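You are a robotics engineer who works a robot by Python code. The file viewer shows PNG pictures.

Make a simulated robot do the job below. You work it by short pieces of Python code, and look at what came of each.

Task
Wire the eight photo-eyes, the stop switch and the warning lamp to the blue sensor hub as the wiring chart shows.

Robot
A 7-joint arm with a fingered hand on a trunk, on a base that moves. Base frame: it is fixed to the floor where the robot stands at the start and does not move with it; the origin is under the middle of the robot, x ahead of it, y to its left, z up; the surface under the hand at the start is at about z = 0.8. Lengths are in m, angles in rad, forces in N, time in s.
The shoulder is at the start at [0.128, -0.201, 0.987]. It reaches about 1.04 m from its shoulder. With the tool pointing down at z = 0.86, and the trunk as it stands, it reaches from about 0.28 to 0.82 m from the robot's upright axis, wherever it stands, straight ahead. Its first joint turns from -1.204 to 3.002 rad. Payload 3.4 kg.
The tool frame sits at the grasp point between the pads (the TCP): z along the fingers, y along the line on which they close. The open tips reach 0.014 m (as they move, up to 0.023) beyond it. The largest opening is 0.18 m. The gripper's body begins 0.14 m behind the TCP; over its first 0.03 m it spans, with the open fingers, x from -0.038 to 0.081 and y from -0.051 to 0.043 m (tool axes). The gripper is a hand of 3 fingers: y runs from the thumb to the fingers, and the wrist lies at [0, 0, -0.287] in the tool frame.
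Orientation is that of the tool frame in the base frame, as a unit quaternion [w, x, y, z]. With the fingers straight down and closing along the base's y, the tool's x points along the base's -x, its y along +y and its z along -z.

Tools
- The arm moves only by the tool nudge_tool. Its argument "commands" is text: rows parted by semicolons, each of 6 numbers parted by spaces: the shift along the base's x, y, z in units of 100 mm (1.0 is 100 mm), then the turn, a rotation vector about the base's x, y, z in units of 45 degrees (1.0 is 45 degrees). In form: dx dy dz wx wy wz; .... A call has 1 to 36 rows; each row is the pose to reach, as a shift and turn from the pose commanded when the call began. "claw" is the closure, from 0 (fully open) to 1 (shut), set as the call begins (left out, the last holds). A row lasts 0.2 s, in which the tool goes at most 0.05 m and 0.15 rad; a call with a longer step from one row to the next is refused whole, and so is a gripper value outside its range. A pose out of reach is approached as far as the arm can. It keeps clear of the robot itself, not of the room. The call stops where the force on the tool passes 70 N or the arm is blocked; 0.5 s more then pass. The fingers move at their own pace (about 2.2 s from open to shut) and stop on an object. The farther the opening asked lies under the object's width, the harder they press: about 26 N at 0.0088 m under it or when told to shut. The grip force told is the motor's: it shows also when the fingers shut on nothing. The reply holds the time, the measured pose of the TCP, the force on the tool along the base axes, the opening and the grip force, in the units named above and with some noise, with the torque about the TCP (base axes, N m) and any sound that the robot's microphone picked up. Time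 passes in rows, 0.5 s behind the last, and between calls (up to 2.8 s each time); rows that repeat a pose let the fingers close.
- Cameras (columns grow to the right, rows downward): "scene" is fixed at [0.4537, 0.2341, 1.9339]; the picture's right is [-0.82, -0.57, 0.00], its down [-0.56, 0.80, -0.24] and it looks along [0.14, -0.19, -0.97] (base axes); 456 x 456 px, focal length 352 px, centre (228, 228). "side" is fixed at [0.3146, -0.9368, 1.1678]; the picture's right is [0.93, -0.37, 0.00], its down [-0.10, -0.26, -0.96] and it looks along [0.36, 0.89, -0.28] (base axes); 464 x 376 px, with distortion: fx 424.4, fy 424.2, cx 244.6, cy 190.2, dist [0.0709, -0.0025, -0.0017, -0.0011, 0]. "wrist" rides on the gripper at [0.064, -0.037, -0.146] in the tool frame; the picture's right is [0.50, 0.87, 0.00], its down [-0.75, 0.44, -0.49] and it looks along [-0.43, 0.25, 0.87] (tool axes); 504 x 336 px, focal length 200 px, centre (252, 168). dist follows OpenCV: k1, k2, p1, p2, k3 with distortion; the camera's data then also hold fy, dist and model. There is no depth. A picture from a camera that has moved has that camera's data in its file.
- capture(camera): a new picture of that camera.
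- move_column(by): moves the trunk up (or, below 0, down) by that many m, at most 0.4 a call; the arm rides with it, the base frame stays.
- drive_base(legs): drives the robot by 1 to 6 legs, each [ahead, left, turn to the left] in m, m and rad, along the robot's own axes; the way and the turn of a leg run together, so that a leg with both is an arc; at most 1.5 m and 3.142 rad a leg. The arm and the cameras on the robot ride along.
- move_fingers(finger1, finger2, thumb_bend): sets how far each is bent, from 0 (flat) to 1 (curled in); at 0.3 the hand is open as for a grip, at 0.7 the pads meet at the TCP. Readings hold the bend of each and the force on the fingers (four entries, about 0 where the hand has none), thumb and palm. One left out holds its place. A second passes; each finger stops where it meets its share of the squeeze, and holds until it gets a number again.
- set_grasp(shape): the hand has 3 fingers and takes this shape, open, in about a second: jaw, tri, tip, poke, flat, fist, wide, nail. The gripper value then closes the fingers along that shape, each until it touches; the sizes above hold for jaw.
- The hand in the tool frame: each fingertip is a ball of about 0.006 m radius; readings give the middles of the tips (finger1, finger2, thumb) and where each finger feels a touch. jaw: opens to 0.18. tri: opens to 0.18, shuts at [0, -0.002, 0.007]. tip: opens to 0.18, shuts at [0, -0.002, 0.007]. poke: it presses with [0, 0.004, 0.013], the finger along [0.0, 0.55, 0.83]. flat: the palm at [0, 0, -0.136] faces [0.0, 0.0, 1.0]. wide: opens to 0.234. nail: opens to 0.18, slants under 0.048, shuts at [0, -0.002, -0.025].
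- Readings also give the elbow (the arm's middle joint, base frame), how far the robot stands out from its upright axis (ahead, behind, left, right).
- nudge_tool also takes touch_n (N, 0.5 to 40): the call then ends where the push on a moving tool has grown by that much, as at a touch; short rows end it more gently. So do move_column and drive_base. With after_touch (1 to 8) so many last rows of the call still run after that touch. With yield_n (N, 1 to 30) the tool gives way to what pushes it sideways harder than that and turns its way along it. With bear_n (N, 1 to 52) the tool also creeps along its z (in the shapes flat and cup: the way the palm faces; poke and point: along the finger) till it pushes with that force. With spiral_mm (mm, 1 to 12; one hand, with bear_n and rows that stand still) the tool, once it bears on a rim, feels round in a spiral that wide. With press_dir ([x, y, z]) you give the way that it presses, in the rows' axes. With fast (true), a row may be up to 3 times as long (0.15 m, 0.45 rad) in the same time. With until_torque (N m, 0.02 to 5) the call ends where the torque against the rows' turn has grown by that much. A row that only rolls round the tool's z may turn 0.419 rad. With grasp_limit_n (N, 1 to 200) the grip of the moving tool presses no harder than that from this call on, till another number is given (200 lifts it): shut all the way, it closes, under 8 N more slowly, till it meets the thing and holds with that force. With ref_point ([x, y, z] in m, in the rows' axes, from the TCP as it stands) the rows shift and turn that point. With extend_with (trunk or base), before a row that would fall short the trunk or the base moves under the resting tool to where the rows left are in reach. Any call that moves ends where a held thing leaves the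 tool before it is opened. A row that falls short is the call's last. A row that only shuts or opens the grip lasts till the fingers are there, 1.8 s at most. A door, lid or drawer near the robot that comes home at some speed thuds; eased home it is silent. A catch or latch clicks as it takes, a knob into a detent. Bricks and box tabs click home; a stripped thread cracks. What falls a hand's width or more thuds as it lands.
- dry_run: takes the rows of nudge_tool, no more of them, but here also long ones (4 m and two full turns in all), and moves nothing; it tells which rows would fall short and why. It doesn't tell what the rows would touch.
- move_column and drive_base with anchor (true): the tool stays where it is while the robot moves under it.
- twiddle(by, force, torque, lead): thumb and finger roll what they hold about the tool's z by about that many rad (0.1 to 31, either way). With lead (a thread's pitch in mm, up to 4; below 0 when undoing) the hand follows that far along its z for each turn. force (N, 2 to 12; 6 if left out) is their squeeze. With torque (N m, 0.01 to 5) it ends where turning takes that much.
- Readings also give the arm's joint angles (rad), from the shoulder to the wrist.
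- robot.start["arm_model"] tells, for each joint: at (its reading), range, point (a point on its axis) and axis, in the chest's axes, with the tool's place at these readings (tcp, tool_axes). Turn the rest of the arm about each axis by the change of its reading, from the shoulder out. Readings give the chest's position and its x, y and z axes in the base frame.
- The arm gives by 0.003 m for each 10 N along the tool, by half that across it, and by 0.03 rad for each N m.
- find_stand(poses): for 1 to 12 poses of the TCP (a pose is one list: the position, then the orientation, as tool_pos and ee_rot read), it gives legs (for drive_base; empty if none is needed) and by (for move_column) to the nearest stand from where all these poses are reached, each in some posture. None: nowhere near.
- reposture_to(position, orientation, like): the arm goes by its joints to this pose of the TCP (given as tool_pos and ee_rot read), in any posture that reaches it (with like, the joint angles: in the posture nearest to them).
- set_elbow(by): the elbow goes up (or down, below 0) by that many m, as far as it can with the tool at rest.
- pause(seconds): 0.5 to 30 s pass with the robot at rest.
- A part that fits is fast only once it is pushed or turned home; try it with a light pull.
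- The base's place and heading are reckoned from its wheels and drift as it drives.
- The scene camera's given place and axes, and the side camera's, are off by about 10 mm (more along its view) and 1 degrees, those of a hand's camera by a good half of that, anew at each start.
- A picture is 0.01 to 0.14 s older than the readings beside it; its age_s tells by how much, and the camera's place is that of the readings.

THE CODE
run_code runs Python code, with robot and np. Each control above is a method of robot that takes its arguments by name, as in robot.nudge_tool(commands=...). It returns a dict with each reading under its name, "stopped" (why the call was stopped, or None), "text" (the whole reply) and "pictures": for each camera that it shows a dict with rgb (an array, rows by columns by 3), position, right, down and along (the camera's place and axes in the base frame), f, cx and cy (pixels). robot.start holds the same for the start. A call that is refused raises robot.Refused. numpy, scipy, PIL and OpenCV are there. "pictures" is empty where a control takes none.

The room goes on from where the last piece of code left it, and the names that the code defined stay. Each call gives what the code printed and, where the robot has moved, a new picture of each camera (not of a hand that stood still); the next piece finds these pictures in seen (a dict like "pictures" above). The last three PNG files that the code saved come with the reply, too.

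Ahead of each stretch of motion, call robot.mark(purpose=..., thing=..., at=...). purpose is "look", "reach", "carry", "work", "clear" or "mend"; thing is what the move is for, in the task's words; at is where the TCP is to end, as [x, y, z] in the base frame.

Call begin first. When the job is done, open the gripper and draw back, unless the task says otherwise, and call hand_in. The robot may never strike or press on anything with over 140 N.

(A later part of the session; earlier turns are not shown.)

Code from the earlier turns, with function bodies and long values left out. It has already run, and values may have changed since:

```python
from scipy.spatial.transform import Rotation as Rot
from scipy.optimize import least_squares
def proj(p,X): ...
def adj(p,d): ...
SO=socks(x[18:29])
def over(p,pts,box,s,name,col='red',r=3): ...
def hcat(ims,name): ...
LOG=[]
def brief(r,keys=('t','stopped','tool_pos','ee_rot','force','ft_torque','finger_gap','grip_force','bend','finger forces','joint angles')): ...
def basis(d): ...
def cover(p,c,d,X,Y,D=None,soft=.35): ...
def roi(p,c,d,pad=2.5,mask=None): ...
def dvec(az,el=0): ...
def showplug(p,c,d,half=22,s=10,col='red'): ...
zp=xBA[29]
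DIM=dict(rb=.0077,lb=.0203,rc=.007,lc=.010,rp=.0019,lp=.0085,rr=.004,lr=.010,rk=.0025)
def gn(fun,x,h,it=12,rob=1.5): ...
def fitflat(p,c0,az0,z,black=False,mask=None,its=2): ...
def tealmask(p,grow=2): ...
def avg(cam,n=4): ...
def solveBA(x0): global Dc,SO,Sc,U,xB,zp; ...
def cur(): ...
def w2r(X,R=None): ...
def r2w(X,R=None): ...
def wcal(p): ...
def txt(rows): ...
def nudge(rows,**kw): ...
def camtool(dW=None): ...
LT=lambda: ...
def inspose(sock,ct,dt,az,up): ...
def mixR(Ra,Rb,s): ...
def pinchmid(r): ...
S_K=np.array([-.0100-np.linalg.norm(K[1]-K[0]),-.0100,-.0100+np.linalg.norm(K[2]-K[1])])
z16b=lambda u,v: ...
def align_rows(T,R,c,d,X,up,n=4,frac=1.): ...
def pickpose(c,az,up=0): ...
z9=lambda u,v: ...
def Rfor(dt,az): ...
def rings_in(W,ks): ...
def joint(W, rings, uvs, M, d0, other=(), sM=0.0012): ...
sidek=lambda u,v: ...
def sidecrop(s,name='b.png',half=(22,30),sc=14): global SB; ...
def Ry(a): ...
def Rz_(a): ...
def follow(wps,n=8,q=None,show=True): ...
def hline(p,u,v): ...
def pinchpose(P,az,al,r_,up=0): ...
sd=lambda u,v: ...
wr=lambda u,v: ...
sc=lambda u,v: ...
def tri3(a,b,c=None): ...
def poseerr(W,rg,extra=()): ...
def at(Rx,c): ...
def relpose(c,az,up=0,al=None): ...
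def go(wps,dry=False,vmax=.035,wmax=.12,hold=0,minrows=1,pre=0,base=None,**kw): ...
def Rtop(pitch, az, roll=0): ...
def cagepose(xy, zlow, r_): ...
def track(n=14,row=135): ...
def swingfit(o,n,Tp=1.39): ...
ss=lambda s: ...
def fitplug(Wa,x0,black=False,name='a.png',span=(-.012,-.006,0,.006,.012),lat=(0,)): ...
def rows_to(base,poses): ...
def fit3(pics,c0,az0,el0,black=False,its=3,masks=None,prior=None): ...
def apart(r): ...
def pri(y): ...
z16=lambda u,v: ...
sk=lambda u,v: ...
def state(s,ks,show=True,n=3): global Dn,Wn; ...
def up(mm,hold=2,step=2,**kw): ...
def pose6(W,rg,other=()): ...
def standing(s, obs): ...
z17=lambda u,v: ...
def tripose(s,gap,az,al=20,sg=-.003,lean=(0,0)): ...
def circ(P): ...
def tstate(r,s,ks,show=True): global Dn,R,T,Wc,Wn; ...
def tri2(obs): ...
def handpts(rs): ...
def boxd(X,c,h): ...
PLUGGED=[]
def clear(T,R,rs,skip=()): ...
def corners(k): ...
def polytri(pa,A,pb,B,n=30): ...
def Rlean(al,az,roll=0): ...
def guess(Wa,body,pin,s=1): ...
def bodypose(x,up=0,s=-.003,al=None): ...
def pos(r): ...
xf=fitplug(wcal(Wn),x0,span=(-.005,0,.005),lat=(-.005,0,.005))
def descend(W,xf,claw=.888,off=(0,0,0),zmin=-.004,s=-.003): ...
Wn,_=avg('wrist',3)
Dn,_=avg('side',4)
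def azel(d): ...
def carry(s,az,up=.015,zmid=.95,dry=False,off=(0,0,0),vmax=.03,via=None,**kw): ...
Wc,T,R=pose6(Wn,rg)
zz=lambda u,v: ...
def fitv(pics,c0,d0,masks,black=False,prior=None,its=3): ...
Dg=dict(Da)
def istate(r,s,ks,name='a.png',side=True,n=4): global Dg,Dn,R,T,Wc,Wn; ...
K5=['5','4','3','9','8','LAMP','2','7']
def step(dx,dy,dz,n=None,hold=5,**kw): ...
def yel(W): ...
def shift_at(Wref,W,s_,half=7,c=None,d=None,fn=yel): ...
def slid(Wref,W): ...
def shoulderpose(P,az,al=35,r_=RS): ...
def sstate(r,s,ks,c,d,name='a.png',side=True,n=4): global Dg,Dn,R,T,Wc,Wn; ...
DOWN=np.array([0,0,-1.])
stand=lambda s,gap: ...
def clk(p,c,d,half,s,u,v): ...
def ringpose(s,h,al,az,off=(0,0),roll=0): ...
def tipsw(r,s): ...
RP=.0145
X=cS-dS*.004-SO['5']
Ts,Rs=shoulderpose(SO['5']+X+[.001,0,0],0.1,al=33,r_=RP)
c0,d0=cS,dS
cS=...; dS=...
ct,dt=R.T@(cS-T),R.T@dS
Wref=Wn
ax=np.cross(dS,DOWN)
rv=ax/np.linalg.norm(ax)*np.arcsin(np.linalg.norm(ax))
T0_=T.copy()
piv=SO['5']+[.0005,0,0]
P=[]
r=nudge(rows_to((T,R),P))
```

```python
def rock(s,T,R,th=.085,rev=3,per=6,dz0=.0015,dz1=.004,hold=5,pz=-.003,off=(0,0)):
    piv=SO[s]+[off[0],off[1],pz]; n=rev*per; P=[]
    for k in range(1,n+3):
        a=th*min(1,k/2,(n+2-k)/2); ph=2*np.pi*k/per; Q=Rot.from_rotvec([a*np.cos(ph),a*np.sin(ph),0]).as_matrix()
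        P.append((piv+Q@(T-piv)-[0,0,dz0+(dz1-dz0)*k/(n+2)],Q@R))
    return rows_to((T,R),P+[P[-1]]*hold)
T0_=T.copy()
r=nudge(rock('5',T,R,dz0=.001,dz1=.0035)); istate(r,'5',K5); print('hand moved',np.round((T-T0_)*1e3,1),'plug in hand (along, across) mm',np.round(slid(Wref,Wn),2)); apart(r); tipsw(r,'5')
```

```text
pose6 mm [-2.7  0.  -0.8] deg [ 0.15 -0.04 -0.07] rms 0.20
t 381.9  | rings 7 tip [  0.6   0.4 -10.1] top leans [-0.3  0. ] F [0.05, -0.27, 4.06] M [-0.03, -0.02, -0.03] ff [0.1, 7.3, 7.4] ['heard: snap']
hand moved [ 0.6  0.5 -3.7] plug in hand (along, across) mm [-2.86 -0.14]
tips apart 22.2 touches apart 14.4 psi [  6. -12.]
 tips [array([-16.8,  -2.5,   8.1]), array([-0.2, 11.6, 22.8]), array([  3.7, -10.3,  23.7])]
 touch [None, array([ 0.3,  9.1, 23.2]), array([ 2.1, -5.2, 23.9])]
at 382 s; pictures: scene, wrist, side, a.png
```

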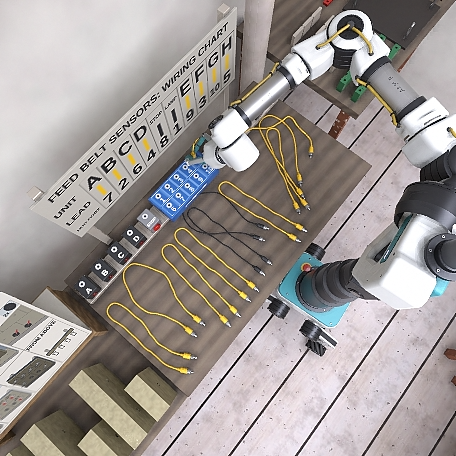

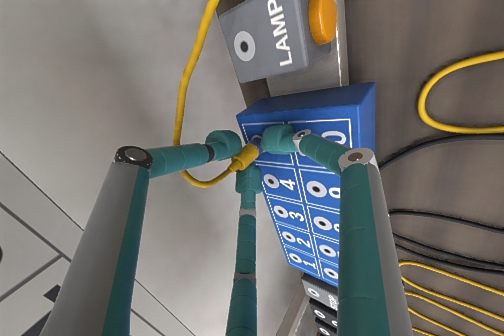

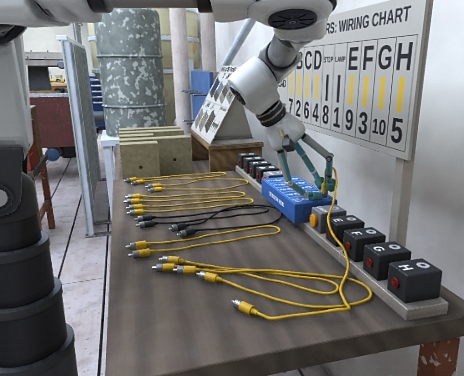

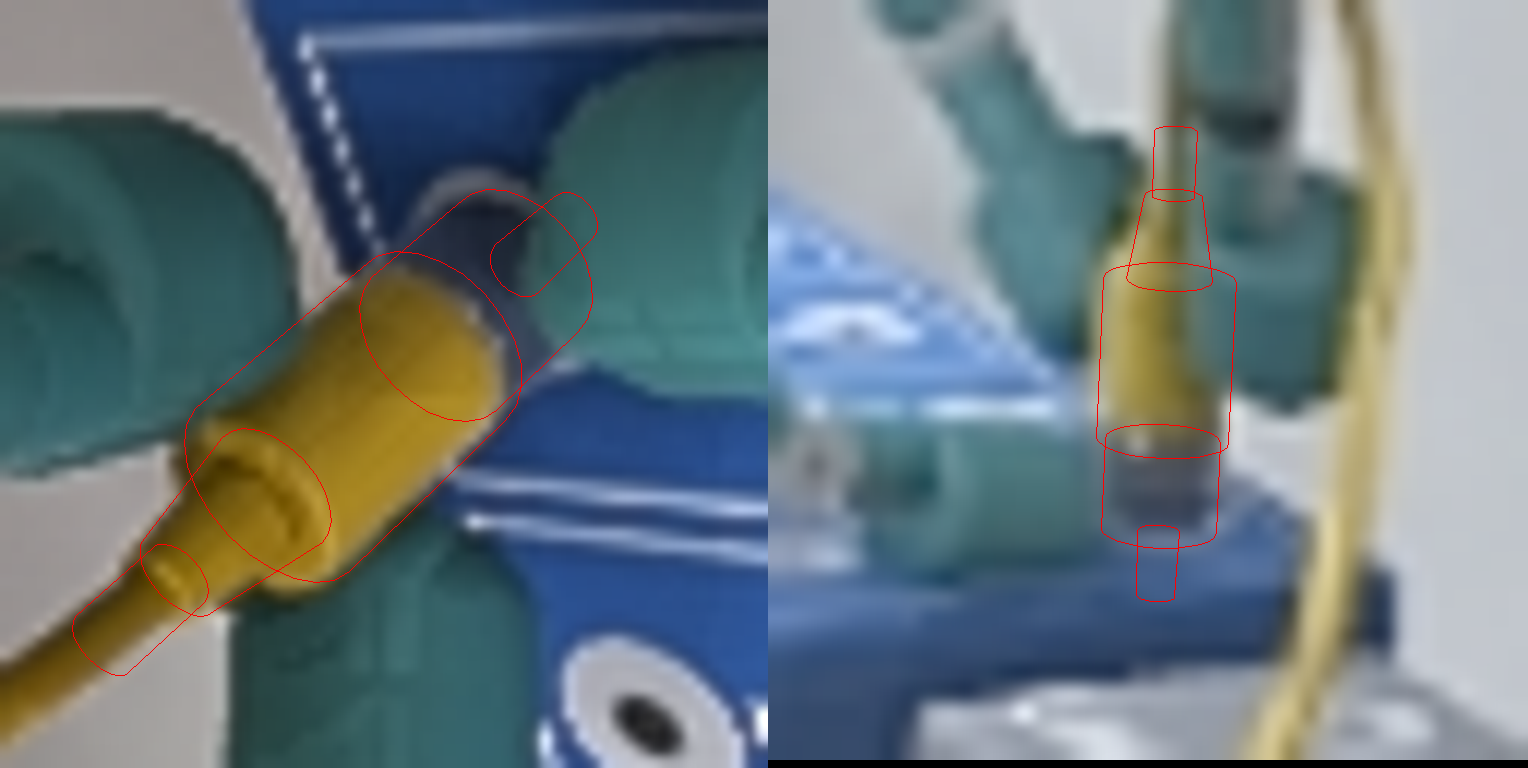

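```python
print(r['text'][-300:]); print([k for k in r.keys()])
T0_=T.copy(); r=step(0,0,7.5,n=3,hold=4); istate(r,'5',K5); print('hand moved',np.round((T-T0_)*1e3,1),'plug in hand (along, across) mm',np.round(slid(Wref,Wn),2)); apart(r)
Sn,_=avg('scene',4); Sa=adj(Sn,U['S']); Da=adj(Dn,U['D'])
x1s,e=fitflat(Da,guess(Da,(246,308),(235,301)),guess(Da,(246,308),(235,301))[2],zp,black=False,mask=tealmask(Da),its=3); print(x1s,e); showplug(Da,np.r_[x1s[:2],zp],dvec(x1s[2]),25,16).save('b.png')
```

```text
s z of: [1.396, -5.76]
trunk travel left (down, up): [-0.36, 0.183]
robot x, y, heading: [0.1807, -0.0799, -0.003]
stands out: [0.659, 0.285, 0.268, 0.432]
chest position: [0.1947, -0.0849, 1.2526]
chest axes: [[0.9994, 0.0014, -0.0343], [-0.0013, 1.0, 0.0031], [0.0343, -0.0031, 0.9994]]
heard: snap
['stopped', 'text', 't', 'tool_pos', 'ee_rot', 'force', 'mean force', 'ft_torque', 'finger_gap', 'grip_force', 'shape', 'bend', 'finger forces', 'fingertips', 'touch', 'joint angles', 'elbow', "joints allow a turn about the tool's z of", 'trunk travel left (down, up)', 'robot x, y, heading', 'stands out', 'chest position', 'chest axes', 'heard', 'pictures']
pose6 mm [-2.  -0.6 -1.4] deg [ 0.07 -0.09 -0.14] rms 0.17
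t 384.2  | rings 7 tip [ 0.9  0.4 -3.8] top leans [-0.1  0. ] F [0.15, -0.41, -0.38] M [-0.04, 0.0, 0.01] ff [0.0, 6.4, 6.5] []
hand moved [ 0.4 -0.   6.3] plug in hand (along, across) mm [5.91 1.72]
tips apart 22.4 touches apart 14.6 psi [ 15. -21.]
[ 0.5253 -0.3972 -1.1042] 0.9907691169585082
at 384 s; pictures: scene, wrist, side, a.png, b.png
```

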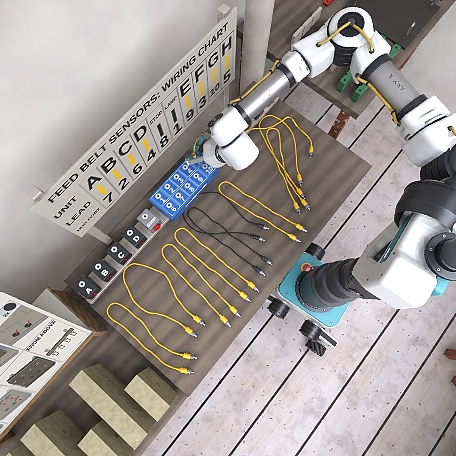

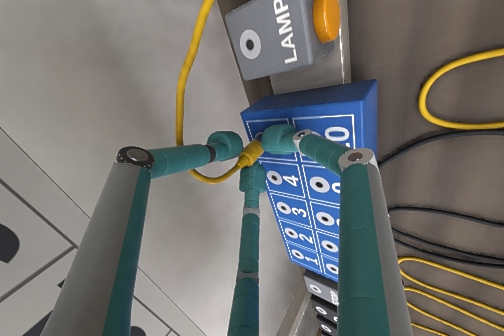

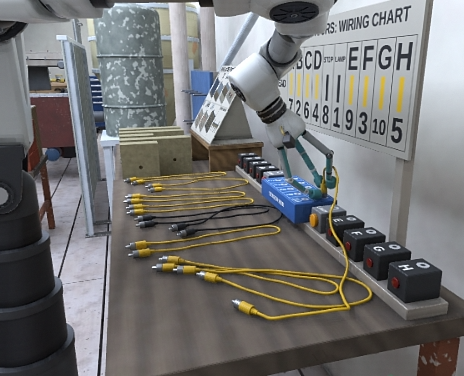

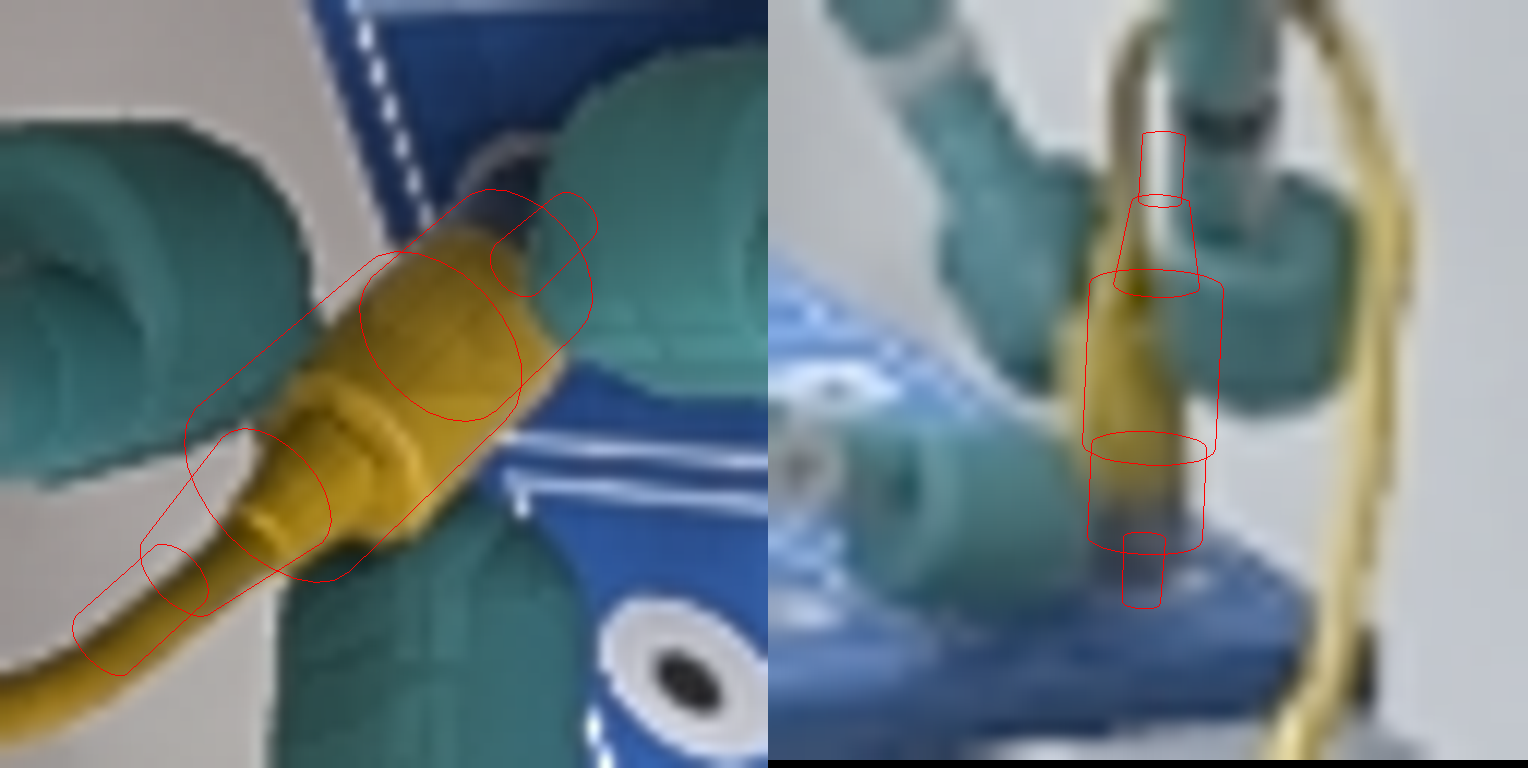

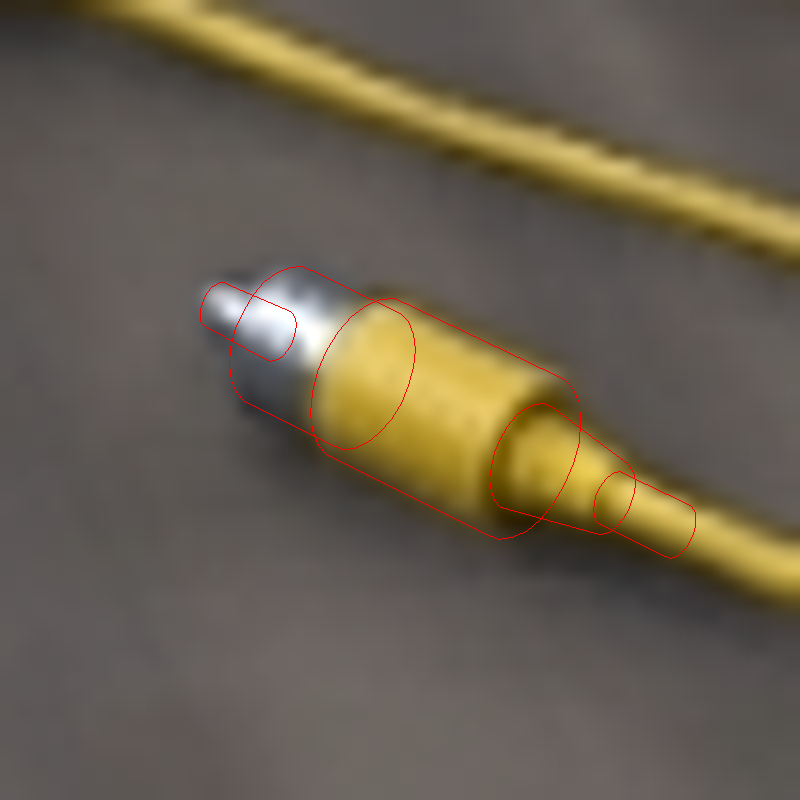

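```python
robot.mark(purpose='clear',thing='plug in hub port 5',at=list(map(float,w2r(T+[-.02,0,.05]))))
back=np.array([-1.,-.1,0]); P=[(T,R),(T+[0,0,.004],R),(T+back*.003+[0,0,.014],R),(T+back*.009+[0,0,.026],R)]
r=nudge(rows_to((T,R),P),claw=.80); print(r.get('heard'),r['force'])
sstate(r,'5',K5,*stand('5',0))
```

```text
None [0.1, -1.0, -0.1]
pose6 mm [-2.2 -0.1 -0.4] deg [ 0.13 -0.05 -0.14] rms 0.18
t 386.6  | rings 7 T [-15.   -1.8  57. ] mid [-1.2 -0.7 58.7] f2-th [-4.5 42.3 -4.3] F [0.1, -1.0, -0.1] M [0.02, -0.01, 0.02] ff [0.1, 0.0, 0.1] []
at 387 s; pictures: scene, wrist, side, a.png
```

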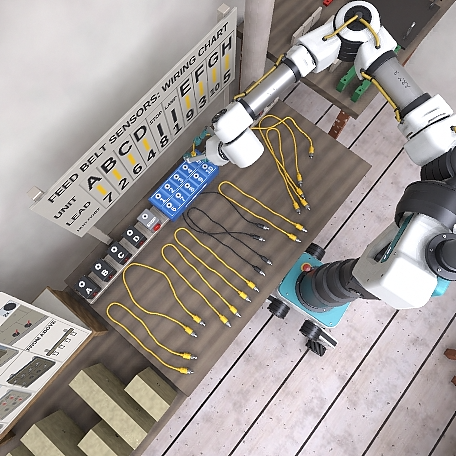

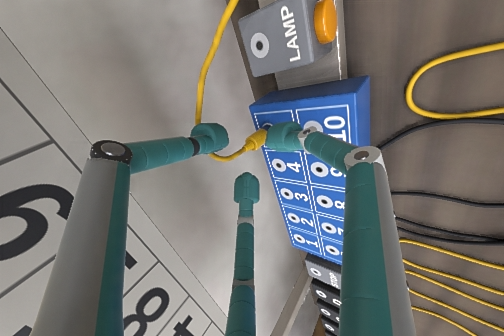

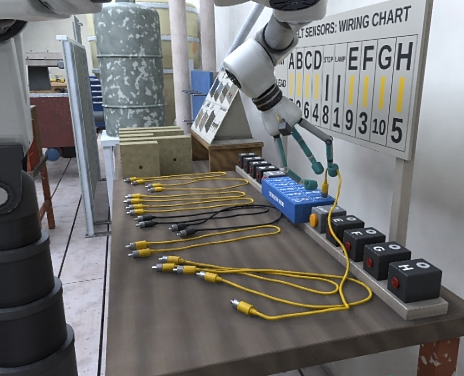

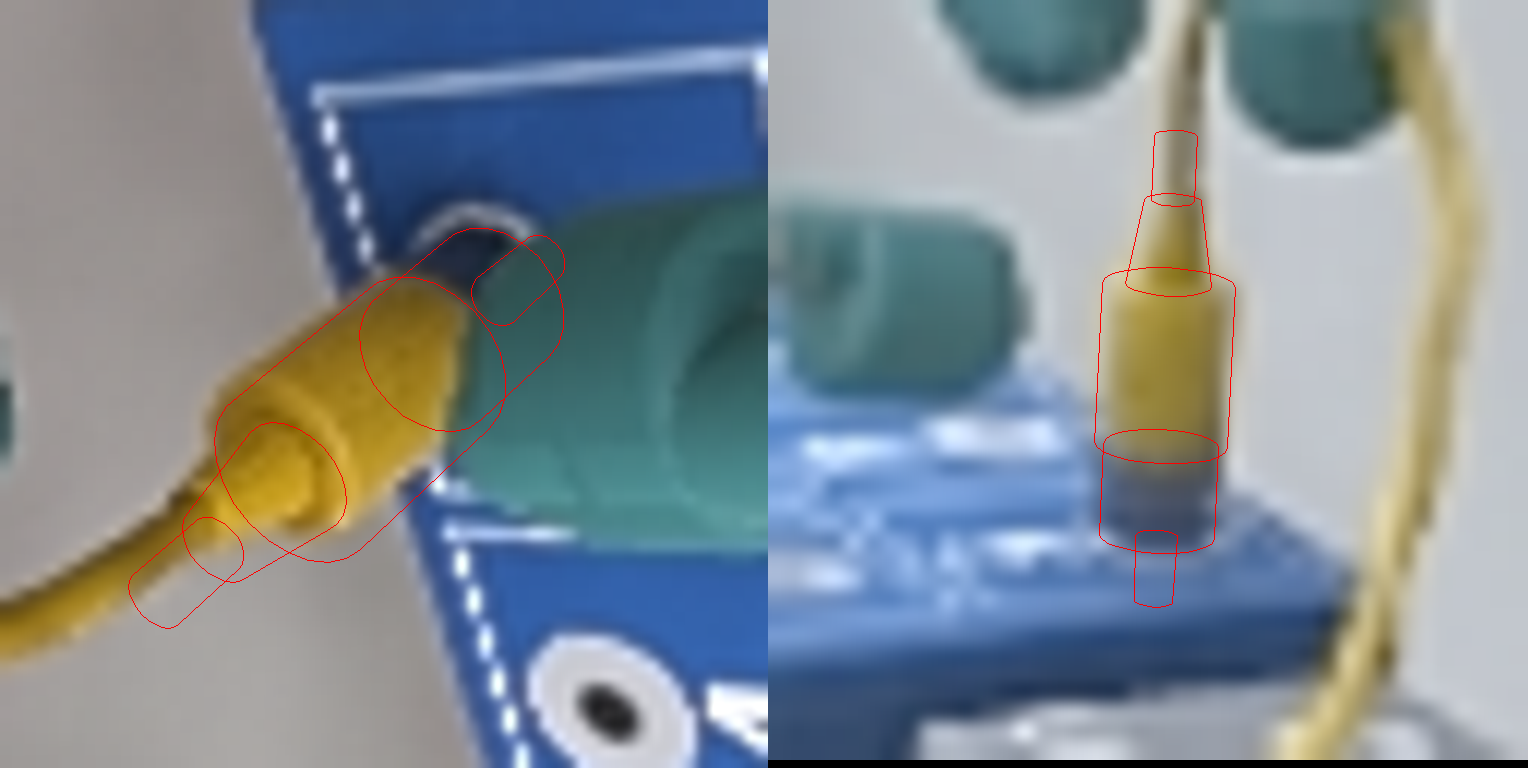

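```python
PLUGGED.append('5')
def hoverpose(x,up=.024,back=.020,lat=.007):
    T,R=bodypose(x,up); dv=dvec(x[2]); n=np.array([-dv[1],dv[0],0]); n*=np.sign(n@(R@camtool()['position']))
    return T-dv*back+n*lat,R
def pathclear(P,rs,skip=()):
    return min((clear(a[0]+(b[0]-a[0])*u,mixR(a[1],b[1],u),rs,skip)[0] for a,b in zip(P[:-1],P[1:]) for u in(.25,.5,.75,1)),key=lambda kv:kv[1][0])
def tohover(x,thing,pre=(),zmid=.96,claw=.86,black=False,run=True,out=.07,**kw):
    global Wn,xf
    T,R=r2w(*cur()); Th,Rh=hoverpose(x); b=-R[:,2]*[1,1,0]; b/=np.linalg.norm(b)
    wps=list(pre)+[(np.r_[(T+b*out)[:2],zmid],R),(np.r_[(T+b*out+(Th-T-b*out)*.6)[:2],zmid-.025],mixR(R,Rh,.7)),(Th+[0,0,.03],Rh),(Th,Rh)]
    d=go(wps,dry=True,**kw); print('clear',pathclear([(T,R)]+wps,[.02]*3,skip=PLUGGED[-1:]))
    if 'every row' not in d['text'] or not run: print(d['text'][:600]); return None
    robot.mark(purpose='reach',thing=thing,at=list(map(float,w2r(bodypose(x)[0]))))
    r=go(wps,claw=claw,**kw); brief(r,('t','stopped','force','joint angles'))
    Wn,_=avg('wrist',3); xf=fitplug(wcal(Wn),np.array(x),black=black,span=(-.006,0,.006),lat=(0,),name=None)
    showplug(wcal(Wn),np.r_[xf[:2],zp],dvec(xf[2]),40,8).save('a.png'); return r
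r=tohover(x1s,'other plug of the yellow lead, for photo-eye H',vmax=.04,wmax=.135)
```

```text
23 every row is in reach
clear ('bench', (23, 44))
rows 23 miss mm [-2.1  1.1  0.4] deg [ 0.3 -0.1  0.1]
t=391.8; stopped=None; force=[0.3, -0.2, -1.0]; joint angles=[1.225, 1.374, -1.819, 1.456, -0.799, 1.396, 1.923]
plug [ 0.5237 -0.3982 -1.0641] moved mm [-1.7 -1. ] deg 2.3 e [np.float64(0.96), np.float64(0.96), np.float64(0.96)]
at 392 s; pictures: scene, wrist, side, a.png
```

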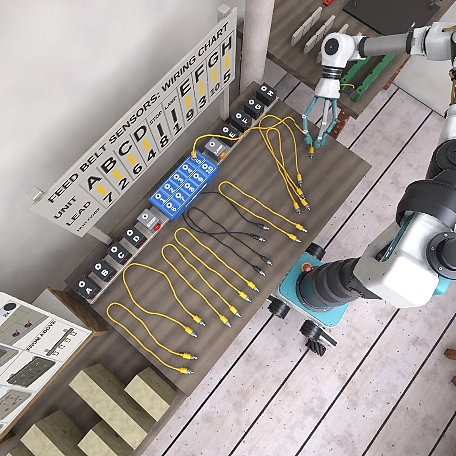

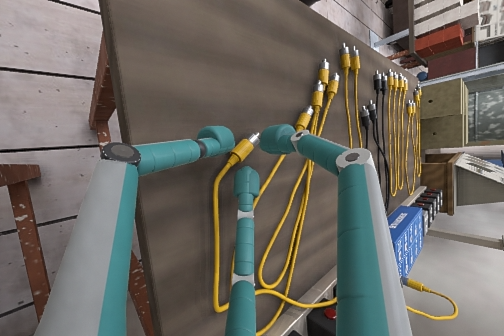

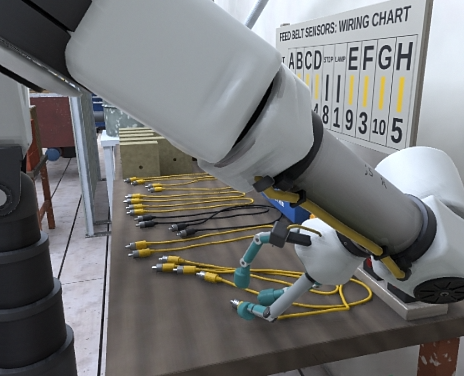

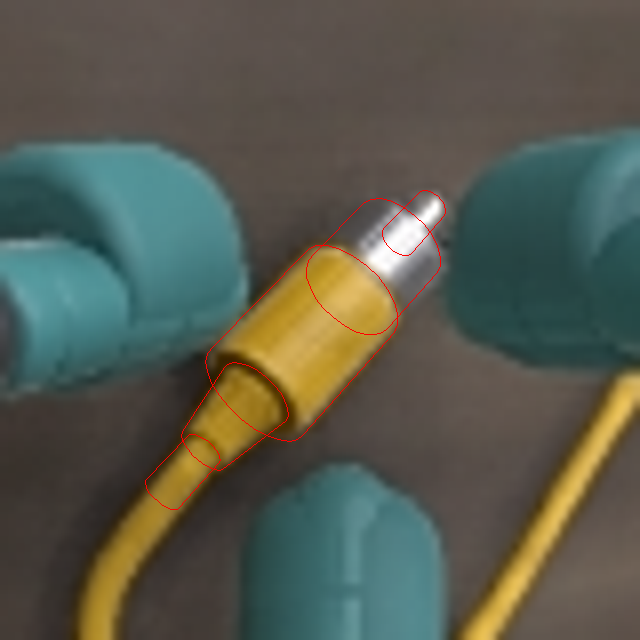

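```python
def ycover(p,c,d,X,Y,D=None,soft=.45): 
    C=cover(p,c,d,X,Y,D,soft); return C[:,1]
def yfeat(f,black=False):
    if black: return np.clip((62-f.max(1))/22,0,1)
    yl=(f[:,0]+f[:,1])/2-f[:,2]; return np.clip(yl/(f.max(1)+25)/.5,0,1)
def yfit(p,c0,d0,prior,black=False,its=3,D=None):
    u,v=basis(d0); mk=tealmask(p,1)
    def un(y): d=d0+u*y[3]+v*y[4]; return y[:3],d/np.linalg.norm(d)
    y=np.r_[c0,0,0]
    for it in range(its):
        X,Y,f=roi(p,*un(y),pad=3 if it else 5,mask=mk); F=yfeat(f,black)
        fun=lambda y:np.r_[(ycover(p,*un(y),X,Y,D)-F)*7,np.atleast_1d(prior(*un(y)))]
        y,r_=gn(fun,y,[5e-5]*3+[3e-3]*2)
    return *un(y),np.sqrt(np.mean(r_**2))
Wa=wcal(Wn); Whov=Wa
for rb,lb,lr in[(.0078,.020,.0104),(.0075,.020,.0104),(.0072,.020,.0104),(.0075,.021,.0104),(.0075,.019,.0104)]:
    D=dict(DIM,rb=rb,lb=lb,lr=lr)
    c,d,e=yfit(Wa,np.r_[xf[:2],zp],dvec(xf[2]),lambda c,d:np.repeat((c[2]-zp)/.0002,5),D=D)
    c2,d2,e2=yfit(Wc,*stand('5',0),lambda c,d:np.tile(((c+d*.0215-SO['5'])[:2])/.0003,5),D=D)
    print(rb,lb,'bench: el %.1f az diff %.1f e %.2f'%(np.degrees(np.arcsin(d[2])),np.degrees(np.arctan2(-d[1],-d[0])-xf[2]),e),np.round((c[:2]-xf[:2])*1e3,1),'| seated: top leans',np.round(-np.degrees(d2[:2]),1),'centre',np.round((c2-SO['5'])*1e3,1),'e %.2f'%e2)
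```

```text
0.0078 0.02 bench: el 7.8 az diff 4.5 e 0.97 [ 0.  -0.3] | seated: top leans [25.5  7.5] centre [ 9.5  3.4 11.6] e 0.76
0.0075 0.02 bench: el 8.2 az diff 4.8 e 1.08 [-0.1 -0.3] | seated: top leans [20.9  5.5] centre [ 7.8  2.4 13.6] e 0.74
0.0072 0.02 bench: el 9.0 az diff 5.4 e 1.22 [-0.2 -0.3] | seated: top leans [-6.5 -6.5] centre [-2.3 -2.5 24.3] e 0.53
0.0075 0.021 bench: el 10.6 az diff 5.8 e 1.01 [ 0.  -0.4] | seated: top leans [-11.5  -9. ] centre [-4.2 -3.2 26.1] e 0.70
0.0075 0.019 bench: el 6.5 az diff 3.5 e 1.18 [-0.2 -0. ] | seated: top leans [ 6.5 -1.2] centre [ 2.5 -0.1 19.2] e 0.66
at 392 s; pictures: none, as the robot has not moved
```

```python
CT0=np.array([-.002,-.001,.009]); DT0=np.array([.61,.19,.77]); DT0/=np.linalg.norm(DT0)
def pick(xf,W,s=-.003):
    r=descend(W,xf,s=s); 
    if r['force'][2]>7 or r['finger forces'][0]>1: print('CHECK',r['force'],r['finger forces']); return None
    r=robot.move_fingers(finger1=.648,finger2=.81,thumb_bend=.81); LOG.append(r); apart(r); print(r['finger forces'],r['fingertips'][1:],r['force'])
    t=np.array(r['fingertips']); ap=np.linalg.norm(t[1]-t[2])
    if not(.0195<ap<.026 and min(r['finger forces'][1],r['finger forces'][4])>5.5): print('BAD GRIP'); return None
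    return r
BX=(222,108,282,172); ZS=14
zz=lambda u,v:np.array((BX[0]+u/ZS,BX[1]+v/ZS))
def showins(s,gam=1.):
    global Wn,Wc,T,R,MM
    import io,contextlib
    Wn,_=avg('wrist',5)
    with contextlib.redirect_stdout(io.StringIO()): rg=rings_in(Wn,[k for k in sorted(SO,key=lambda k:np.linalg.norm(SO[k]-SO[s]))[:8] if k not in PLUGGED and np.linalg.norm(SO[k]-SO[s])<.16])
    Wc,T,R=pose6(Wn,rg); print('rings',list(rg)); q=dict(Wc); q['rgb']=(255*(Wc['rgb']/255.)**gam).astype(np.uint8)
    over(q,[SO[s]],BX,ZS,'a.png','lime')
def pickcarry(s,az,thing,gam=1.,**kw):
    global ct,dt,MM
    r=pick(xf,Wn)
    if r is None: return None
    t=np.array(r['fingertips']); dt=DT0.copy(); ct=(t[1]+t[2])/2+dt*.005
    d=carry(s,az,dry=True,**kw)
    if 'every row' not in d['text']: print(d['text'][:600]); return None
    robot.mark(purpose='carry',thing=thing,at=list(map(float,w2r(inspose(SO[s],ct,dt,az,.015)[0]))))
    r=carry(s,az,off=(.002,0,0),**kw); brief(r,('t','stopped','force','finger forces','fingertips')); apart(r)
    ms=[robot.capture(camera='wrist').get('touch') for i in range(3)]+[r['touch']]; MM=np.mean([(np.array(t[1])+t[2])/2 for t in ms if t and t[1] is not None and t[2] is not None],0); print('M',MM,sum(1 for t in ms if t))
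    showins(s,gam); return r
r=pickcarry('H',-.1,'plug of the yellow lead to photo-eye H',zmid=.94)
```

```text
end - plan mm [-0.1 -2.3 -0.2] rows 10 stopped in row 10: the force on the tool changed by as much as was asked; the commanded pose now lies on the row's line, as far along as the tool got [-0.7, 0.4, 1.5] [0.0, 0.1, 0.0, 0.0, 1.3, 0.0]
tips apart 22.0 touches apart 15.4 psi [ 15. -19.]
[0.1, 8.6, 0.1, 0.1, 8.8, 0.0] [[-0.0036, 0.0076, 0.0041], [0.0004, -0.014, 0.0053]] [0.2, 0.8, -0.4]
clear ('H', (21, 0))
[ 0.556 -0.411  0.885] [ 1.19  1.38 -1.57  1.56 -1.    1.43  2.01] e 0.000 worst 0.57 elbow [ 0.31 -0.66  1.21]
[ 0.662 -0.44   0.94 ] [ 1.32  1.47 -1.39  1.88 -1.56  1.2   1.91] e 0.000 worst 0.59 elbow [ 0.28 -0.66  1.24]
[ 0.749 -0.467  0.941] [ 1.19  1.5  -1.33  1.96 -2.01  0.81  1.83] e 0.000 worst 0.55 elbow [ 0.27 -0.67  1.24]
[ 0.774 -0.47   0.919] [ 1.11  1.43 -1.27  1.87 -2.03  0.79  1.8 ] e 0.000 worst 0.56 elbow [ 0.29 -0.66  1.22]
20 every row is in reach
rows 20 miss mm [-1.1 -0.6  1.8] deg [-0.2 -0.   0.1]
t=400.3; stopped=None; force=[-0.6, 0.1, -1.0]; finger forces=[0.1, 8.4, 0.0, 0.1, 8.7, 0.0]; fingertips=[[0.0169, 0.0101, 0.0062], [-0.0049, 0.0081, 0.004], [0.0004, -0.014, 0.0053]]
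tips apart 22.8 touches apart 14.8 psi [ 14. -13.]
M [-0.0015 -0.0032  0.0054] 1
pose6 mm [-1.9  2.9 -0.7] deg [ 0.07  0.02 -0.12] rms 0.15
rings ['H', 'G', 'F']
at 400 s; pictures: scene, wrist, side, a.png
```

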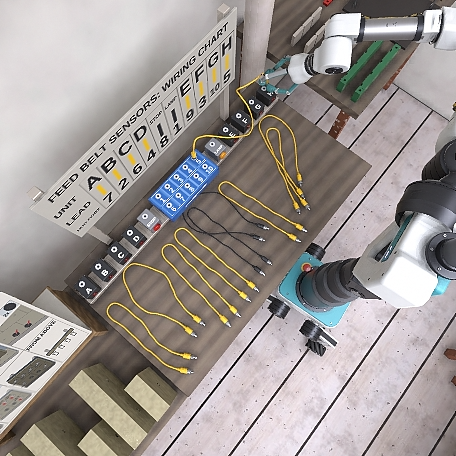

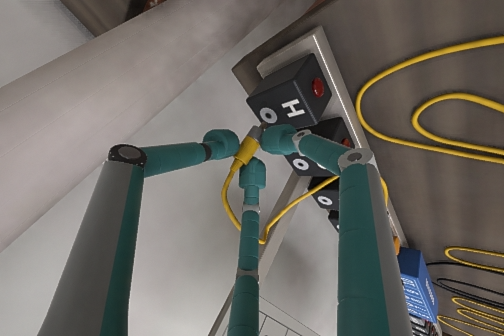

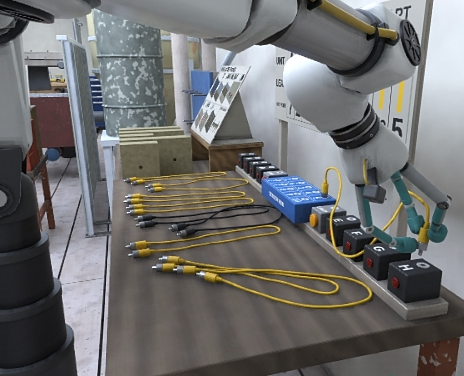

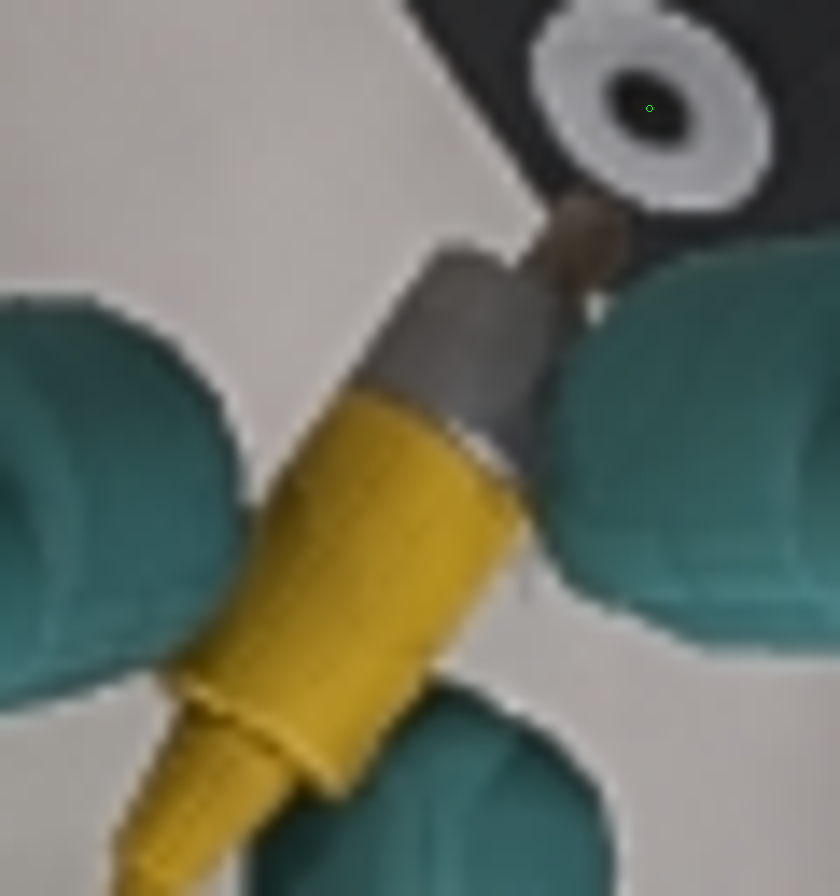

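```python
BX=(220,108,284,180); ZS=12
def sideview(s,half=(18,24),sc=18,n=5):
    global Dn,Dg,SB
    Dn,_=avg('side',n); Dg=adj(Dn,U['D']); Dg['rgb']=(255*(Dn['rgb']/255.)**.65).astype(np.uint8)
    u,v=proj(Dg,SO[s]+[0,0,.032])[0]; SB=(int(u-half[0]),int(v-half[1]),int(u+half[0]),int(v+half[1]),sc)
    return over(Dg,[SO[s]],SB[:4],sc,None,'lime',2)
sk=lambda u,v:np.array([SB[0]+(u-(BX[2]-BX[0])*ZS)/SB[4],SB[1]+v/SB[4]])
hcat([over(Wc,[SO['H']],BX,ZS,None,'lime'),sideview('H',half=(20,27),sc=16)],'a.png')
```

```text
at 400 s; pictures: a.png
```

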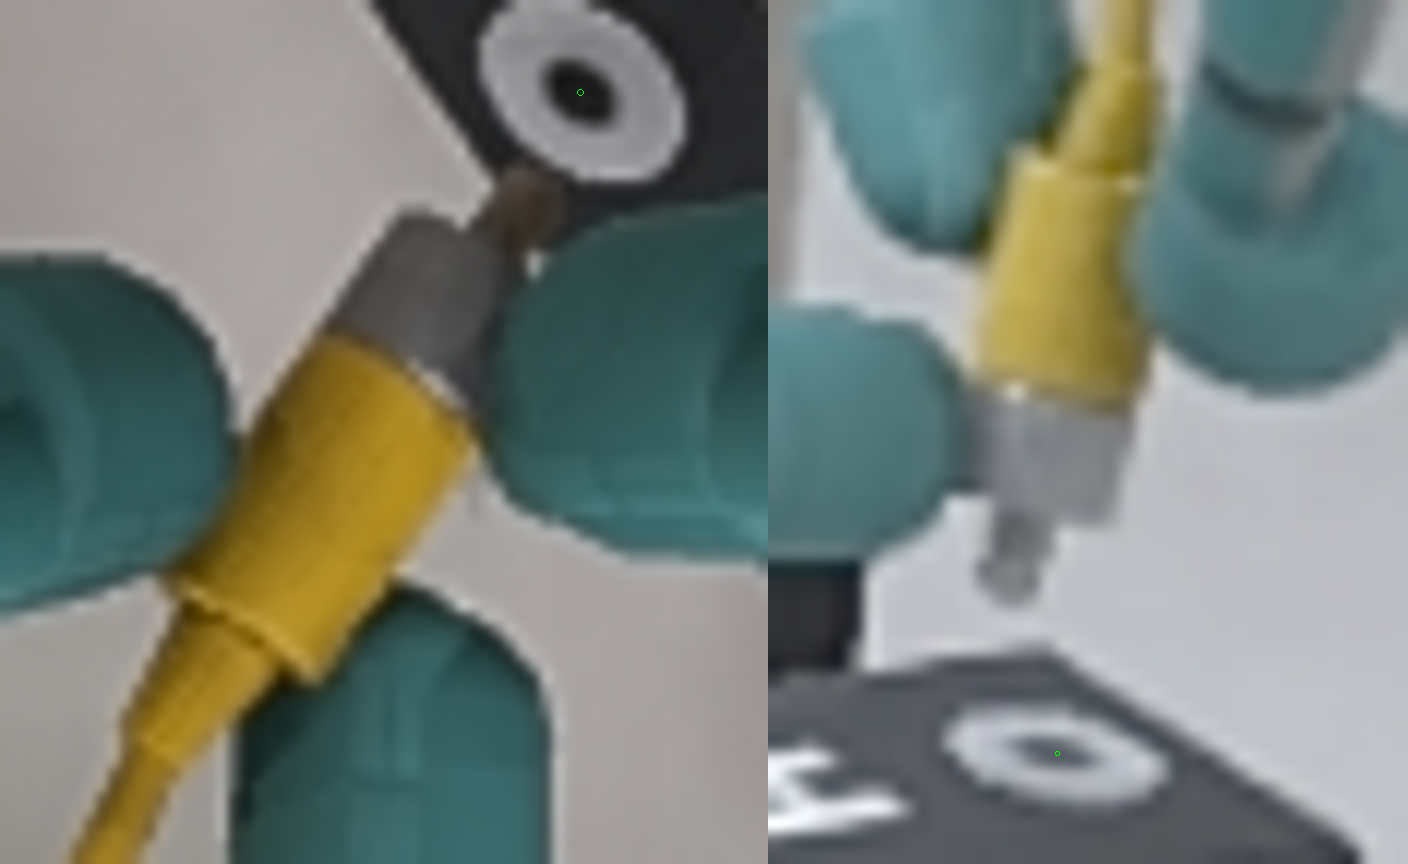

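```python
def jfit(s,w,sd=(),show=True,sM=.0012):
    global ct,dt
    d0=R@dt; u,v=basis(d0); Mw=T+R@MM; vw=Mw-Wc['position']; vw/=np.linalg.norm(vw)
    def un(y): d=d0+u*y[3]+v*y[4]; return Mw+y[:3],d/np.linalg.norm(d)
    def fun(y):
        c,d=un(y); w_=vw-d*(vw@d); w_/=np.linalg.norm(w_)
        return np.concatenate([(proj(Wc,c+d*s_)[0]-zz(*uv))/.35 for s_,uv in zip(list(S_K)+[.010],w) if uv is not None]+[(proj(Dg,c+d*s_)[0]-sk(*uv))/.45 for s_,uv in sd]+[[(c-Mw)@w_/sM],y[3:]/.3])
    f=least_squares(fun,np.zeros(5),x_scale=[.001]*3+[.05]*2); c,d=un(f.x); ct,dt=R.T@(c-T),R.T@d
    C=np.linalg.inv(f.jac.T@f.jac)
    print('res',np.round(f.fun,1),'sd tilt %.1f'%np.degrees(np.sqrt(C[3,3]+C[4,4]))); print('ct',ct,'dt',dt,'alpha %.0f'%np.degrees(np.arccos(dt[2])),'pinch at s %.1f'%((Mw-c)@d*1e3),'tip',np.round((c+d*LT()-SO[s])*1e3,1),'top leans',np.round(-np.degrees(d[:2]),1))
    if show: hcat([showplug(Wc,c,d,36,9)]+([showplug(Dg,c,d,24,13)] if sd else []),'a.png')
jfit('H',[(152,738),(240,632),(527,197)],[(-.0204,(1128,78)),(.010,(1055,395)),(.0272,(1010,575))])
Ti,Ri=T.copy(),None
rows=align_rows(T,R,ct,dt,SO['H'],-.009,n=1); Rn=Rot.from_rotvec(rows[-1,3:]).as_matrix()@R; print(np.round(rows[-1],3),clear(T+rows[-1,:3],Rn,[.019,.01,.013]),np.round(Rn[:,2],2))
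print(robot.dry_run(commands=txt(align_rows(T,R,ct,dt,SO['H'],-.009,n=5)))['text'][:200])
```

```text
res [ 1.   1.6 -0.1 -2.3  0.2  0.5  1.5 -0.9  0.3 -0.3  0.2 -0.1 -0.7  0.5  1.1] sd tilt 2.1
ct [ 0.003  -0.0031  0.0072] dt [0.8499 0.1322 0.51  ] alpha 59 pinch at s -4.8 tip [-11.7  -3.5  19. ] top leans [18.3  8.5]
[ 0.    -0.002 -0.027  0.152 -0.326  0.   ] [('H', (1, 0)), ('G', (32, 0)), ('bench', (68, 0)), ('F', (101, 0))] [ 0.85  0.14 -0.51]
every row is in reach
fingertips at the last pose, as now bent (base frame): [[0.77, -0.467, 0.874], [0.778, -0.464, 0.894], [0.784, -0.486, 0.892]]
at 400 s; pictures: scene, wrist, side, a.png
```

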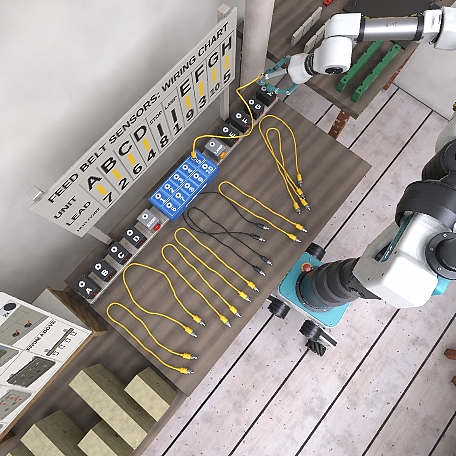

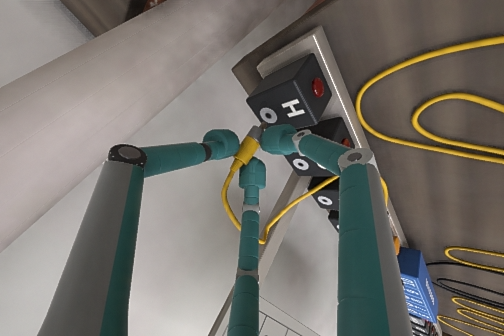

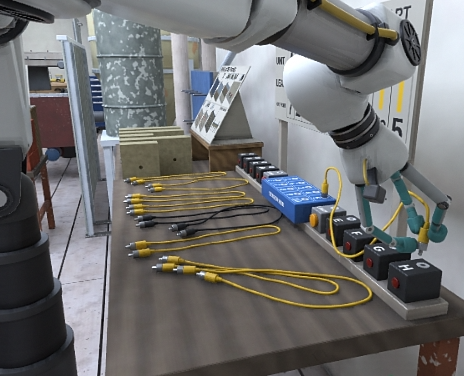

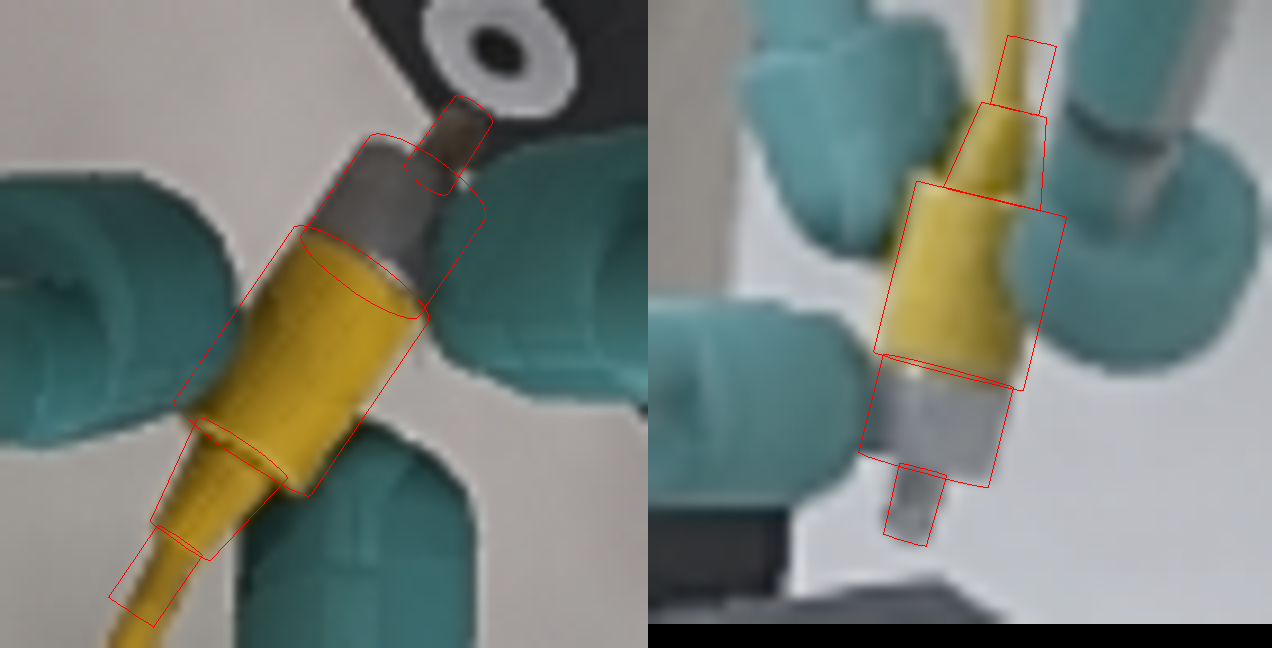

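```python
r=robot.move_fingers(finger1=.674); LOG.append(r); brief(r,('force','finger forces','fingertips','touch')); apart(r)
MM=(MM+pinchmid(r))/2
def showins(s,gam=1.,side=True,half=None):
    global Wn,Wc,T,R
    import io,contextlib
    Wn,_=avg('wrist',5)
    with contextlib.redirect_stdout(io.StringIO()): rg=rings_in(Wn,[k for k in sorted(SO,key=lambda k:np.linalg.norm(SO[k]-SO[s]))[:8] if k not in PLUGGED and np.linalg.norm(SO[k]-SO[s])<.16])
    Wc,T,R=pose6(Wn,rg); print('rings',list(rg)); q=dict(Wc); q['rgb']=(255*(Wc['rgb']/255.)**gam).astype(np.uint8)
    ims=[over(q,[SO[s]],BX,ZS,None,'lime')]
    if side:
        k=.68/np.linalg.norm(SO[s]-[.3146,-.9368,1.1678]); h=int(round(27*k)); ims.append(sideview(s,half=(int(17*k),h),sc=int(432/h)))
    hcat(ims,'a.png')
showins('H')
```

```text
force=[0.4, -0.3, -0.5]; finger forces=[3.5, 7.0, 0.0, 0.1, 9.9, 0.0]; fingertips=[[0.0115, 0.0077, 0.0085], [-0.0041, 0.0071, 0.0047], [0.0005, -0.0147, 0.0068]]; touch=[[0.012, 0.0034, 0.0144], [-0.0041, 0.0028, 0.0036], [0.0011, -0.0113, 0.0064]]
tips apart 22.4 touches apart 15.3 psi [ 11. -33.]
pose6 mm [-1.7  2.9 -0.8] deg [ 0.08  0.02 -0.08] rms 0.08
rings ['H', 'F']
at 401 s; pictures: scene, wrist, side, a.png
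```

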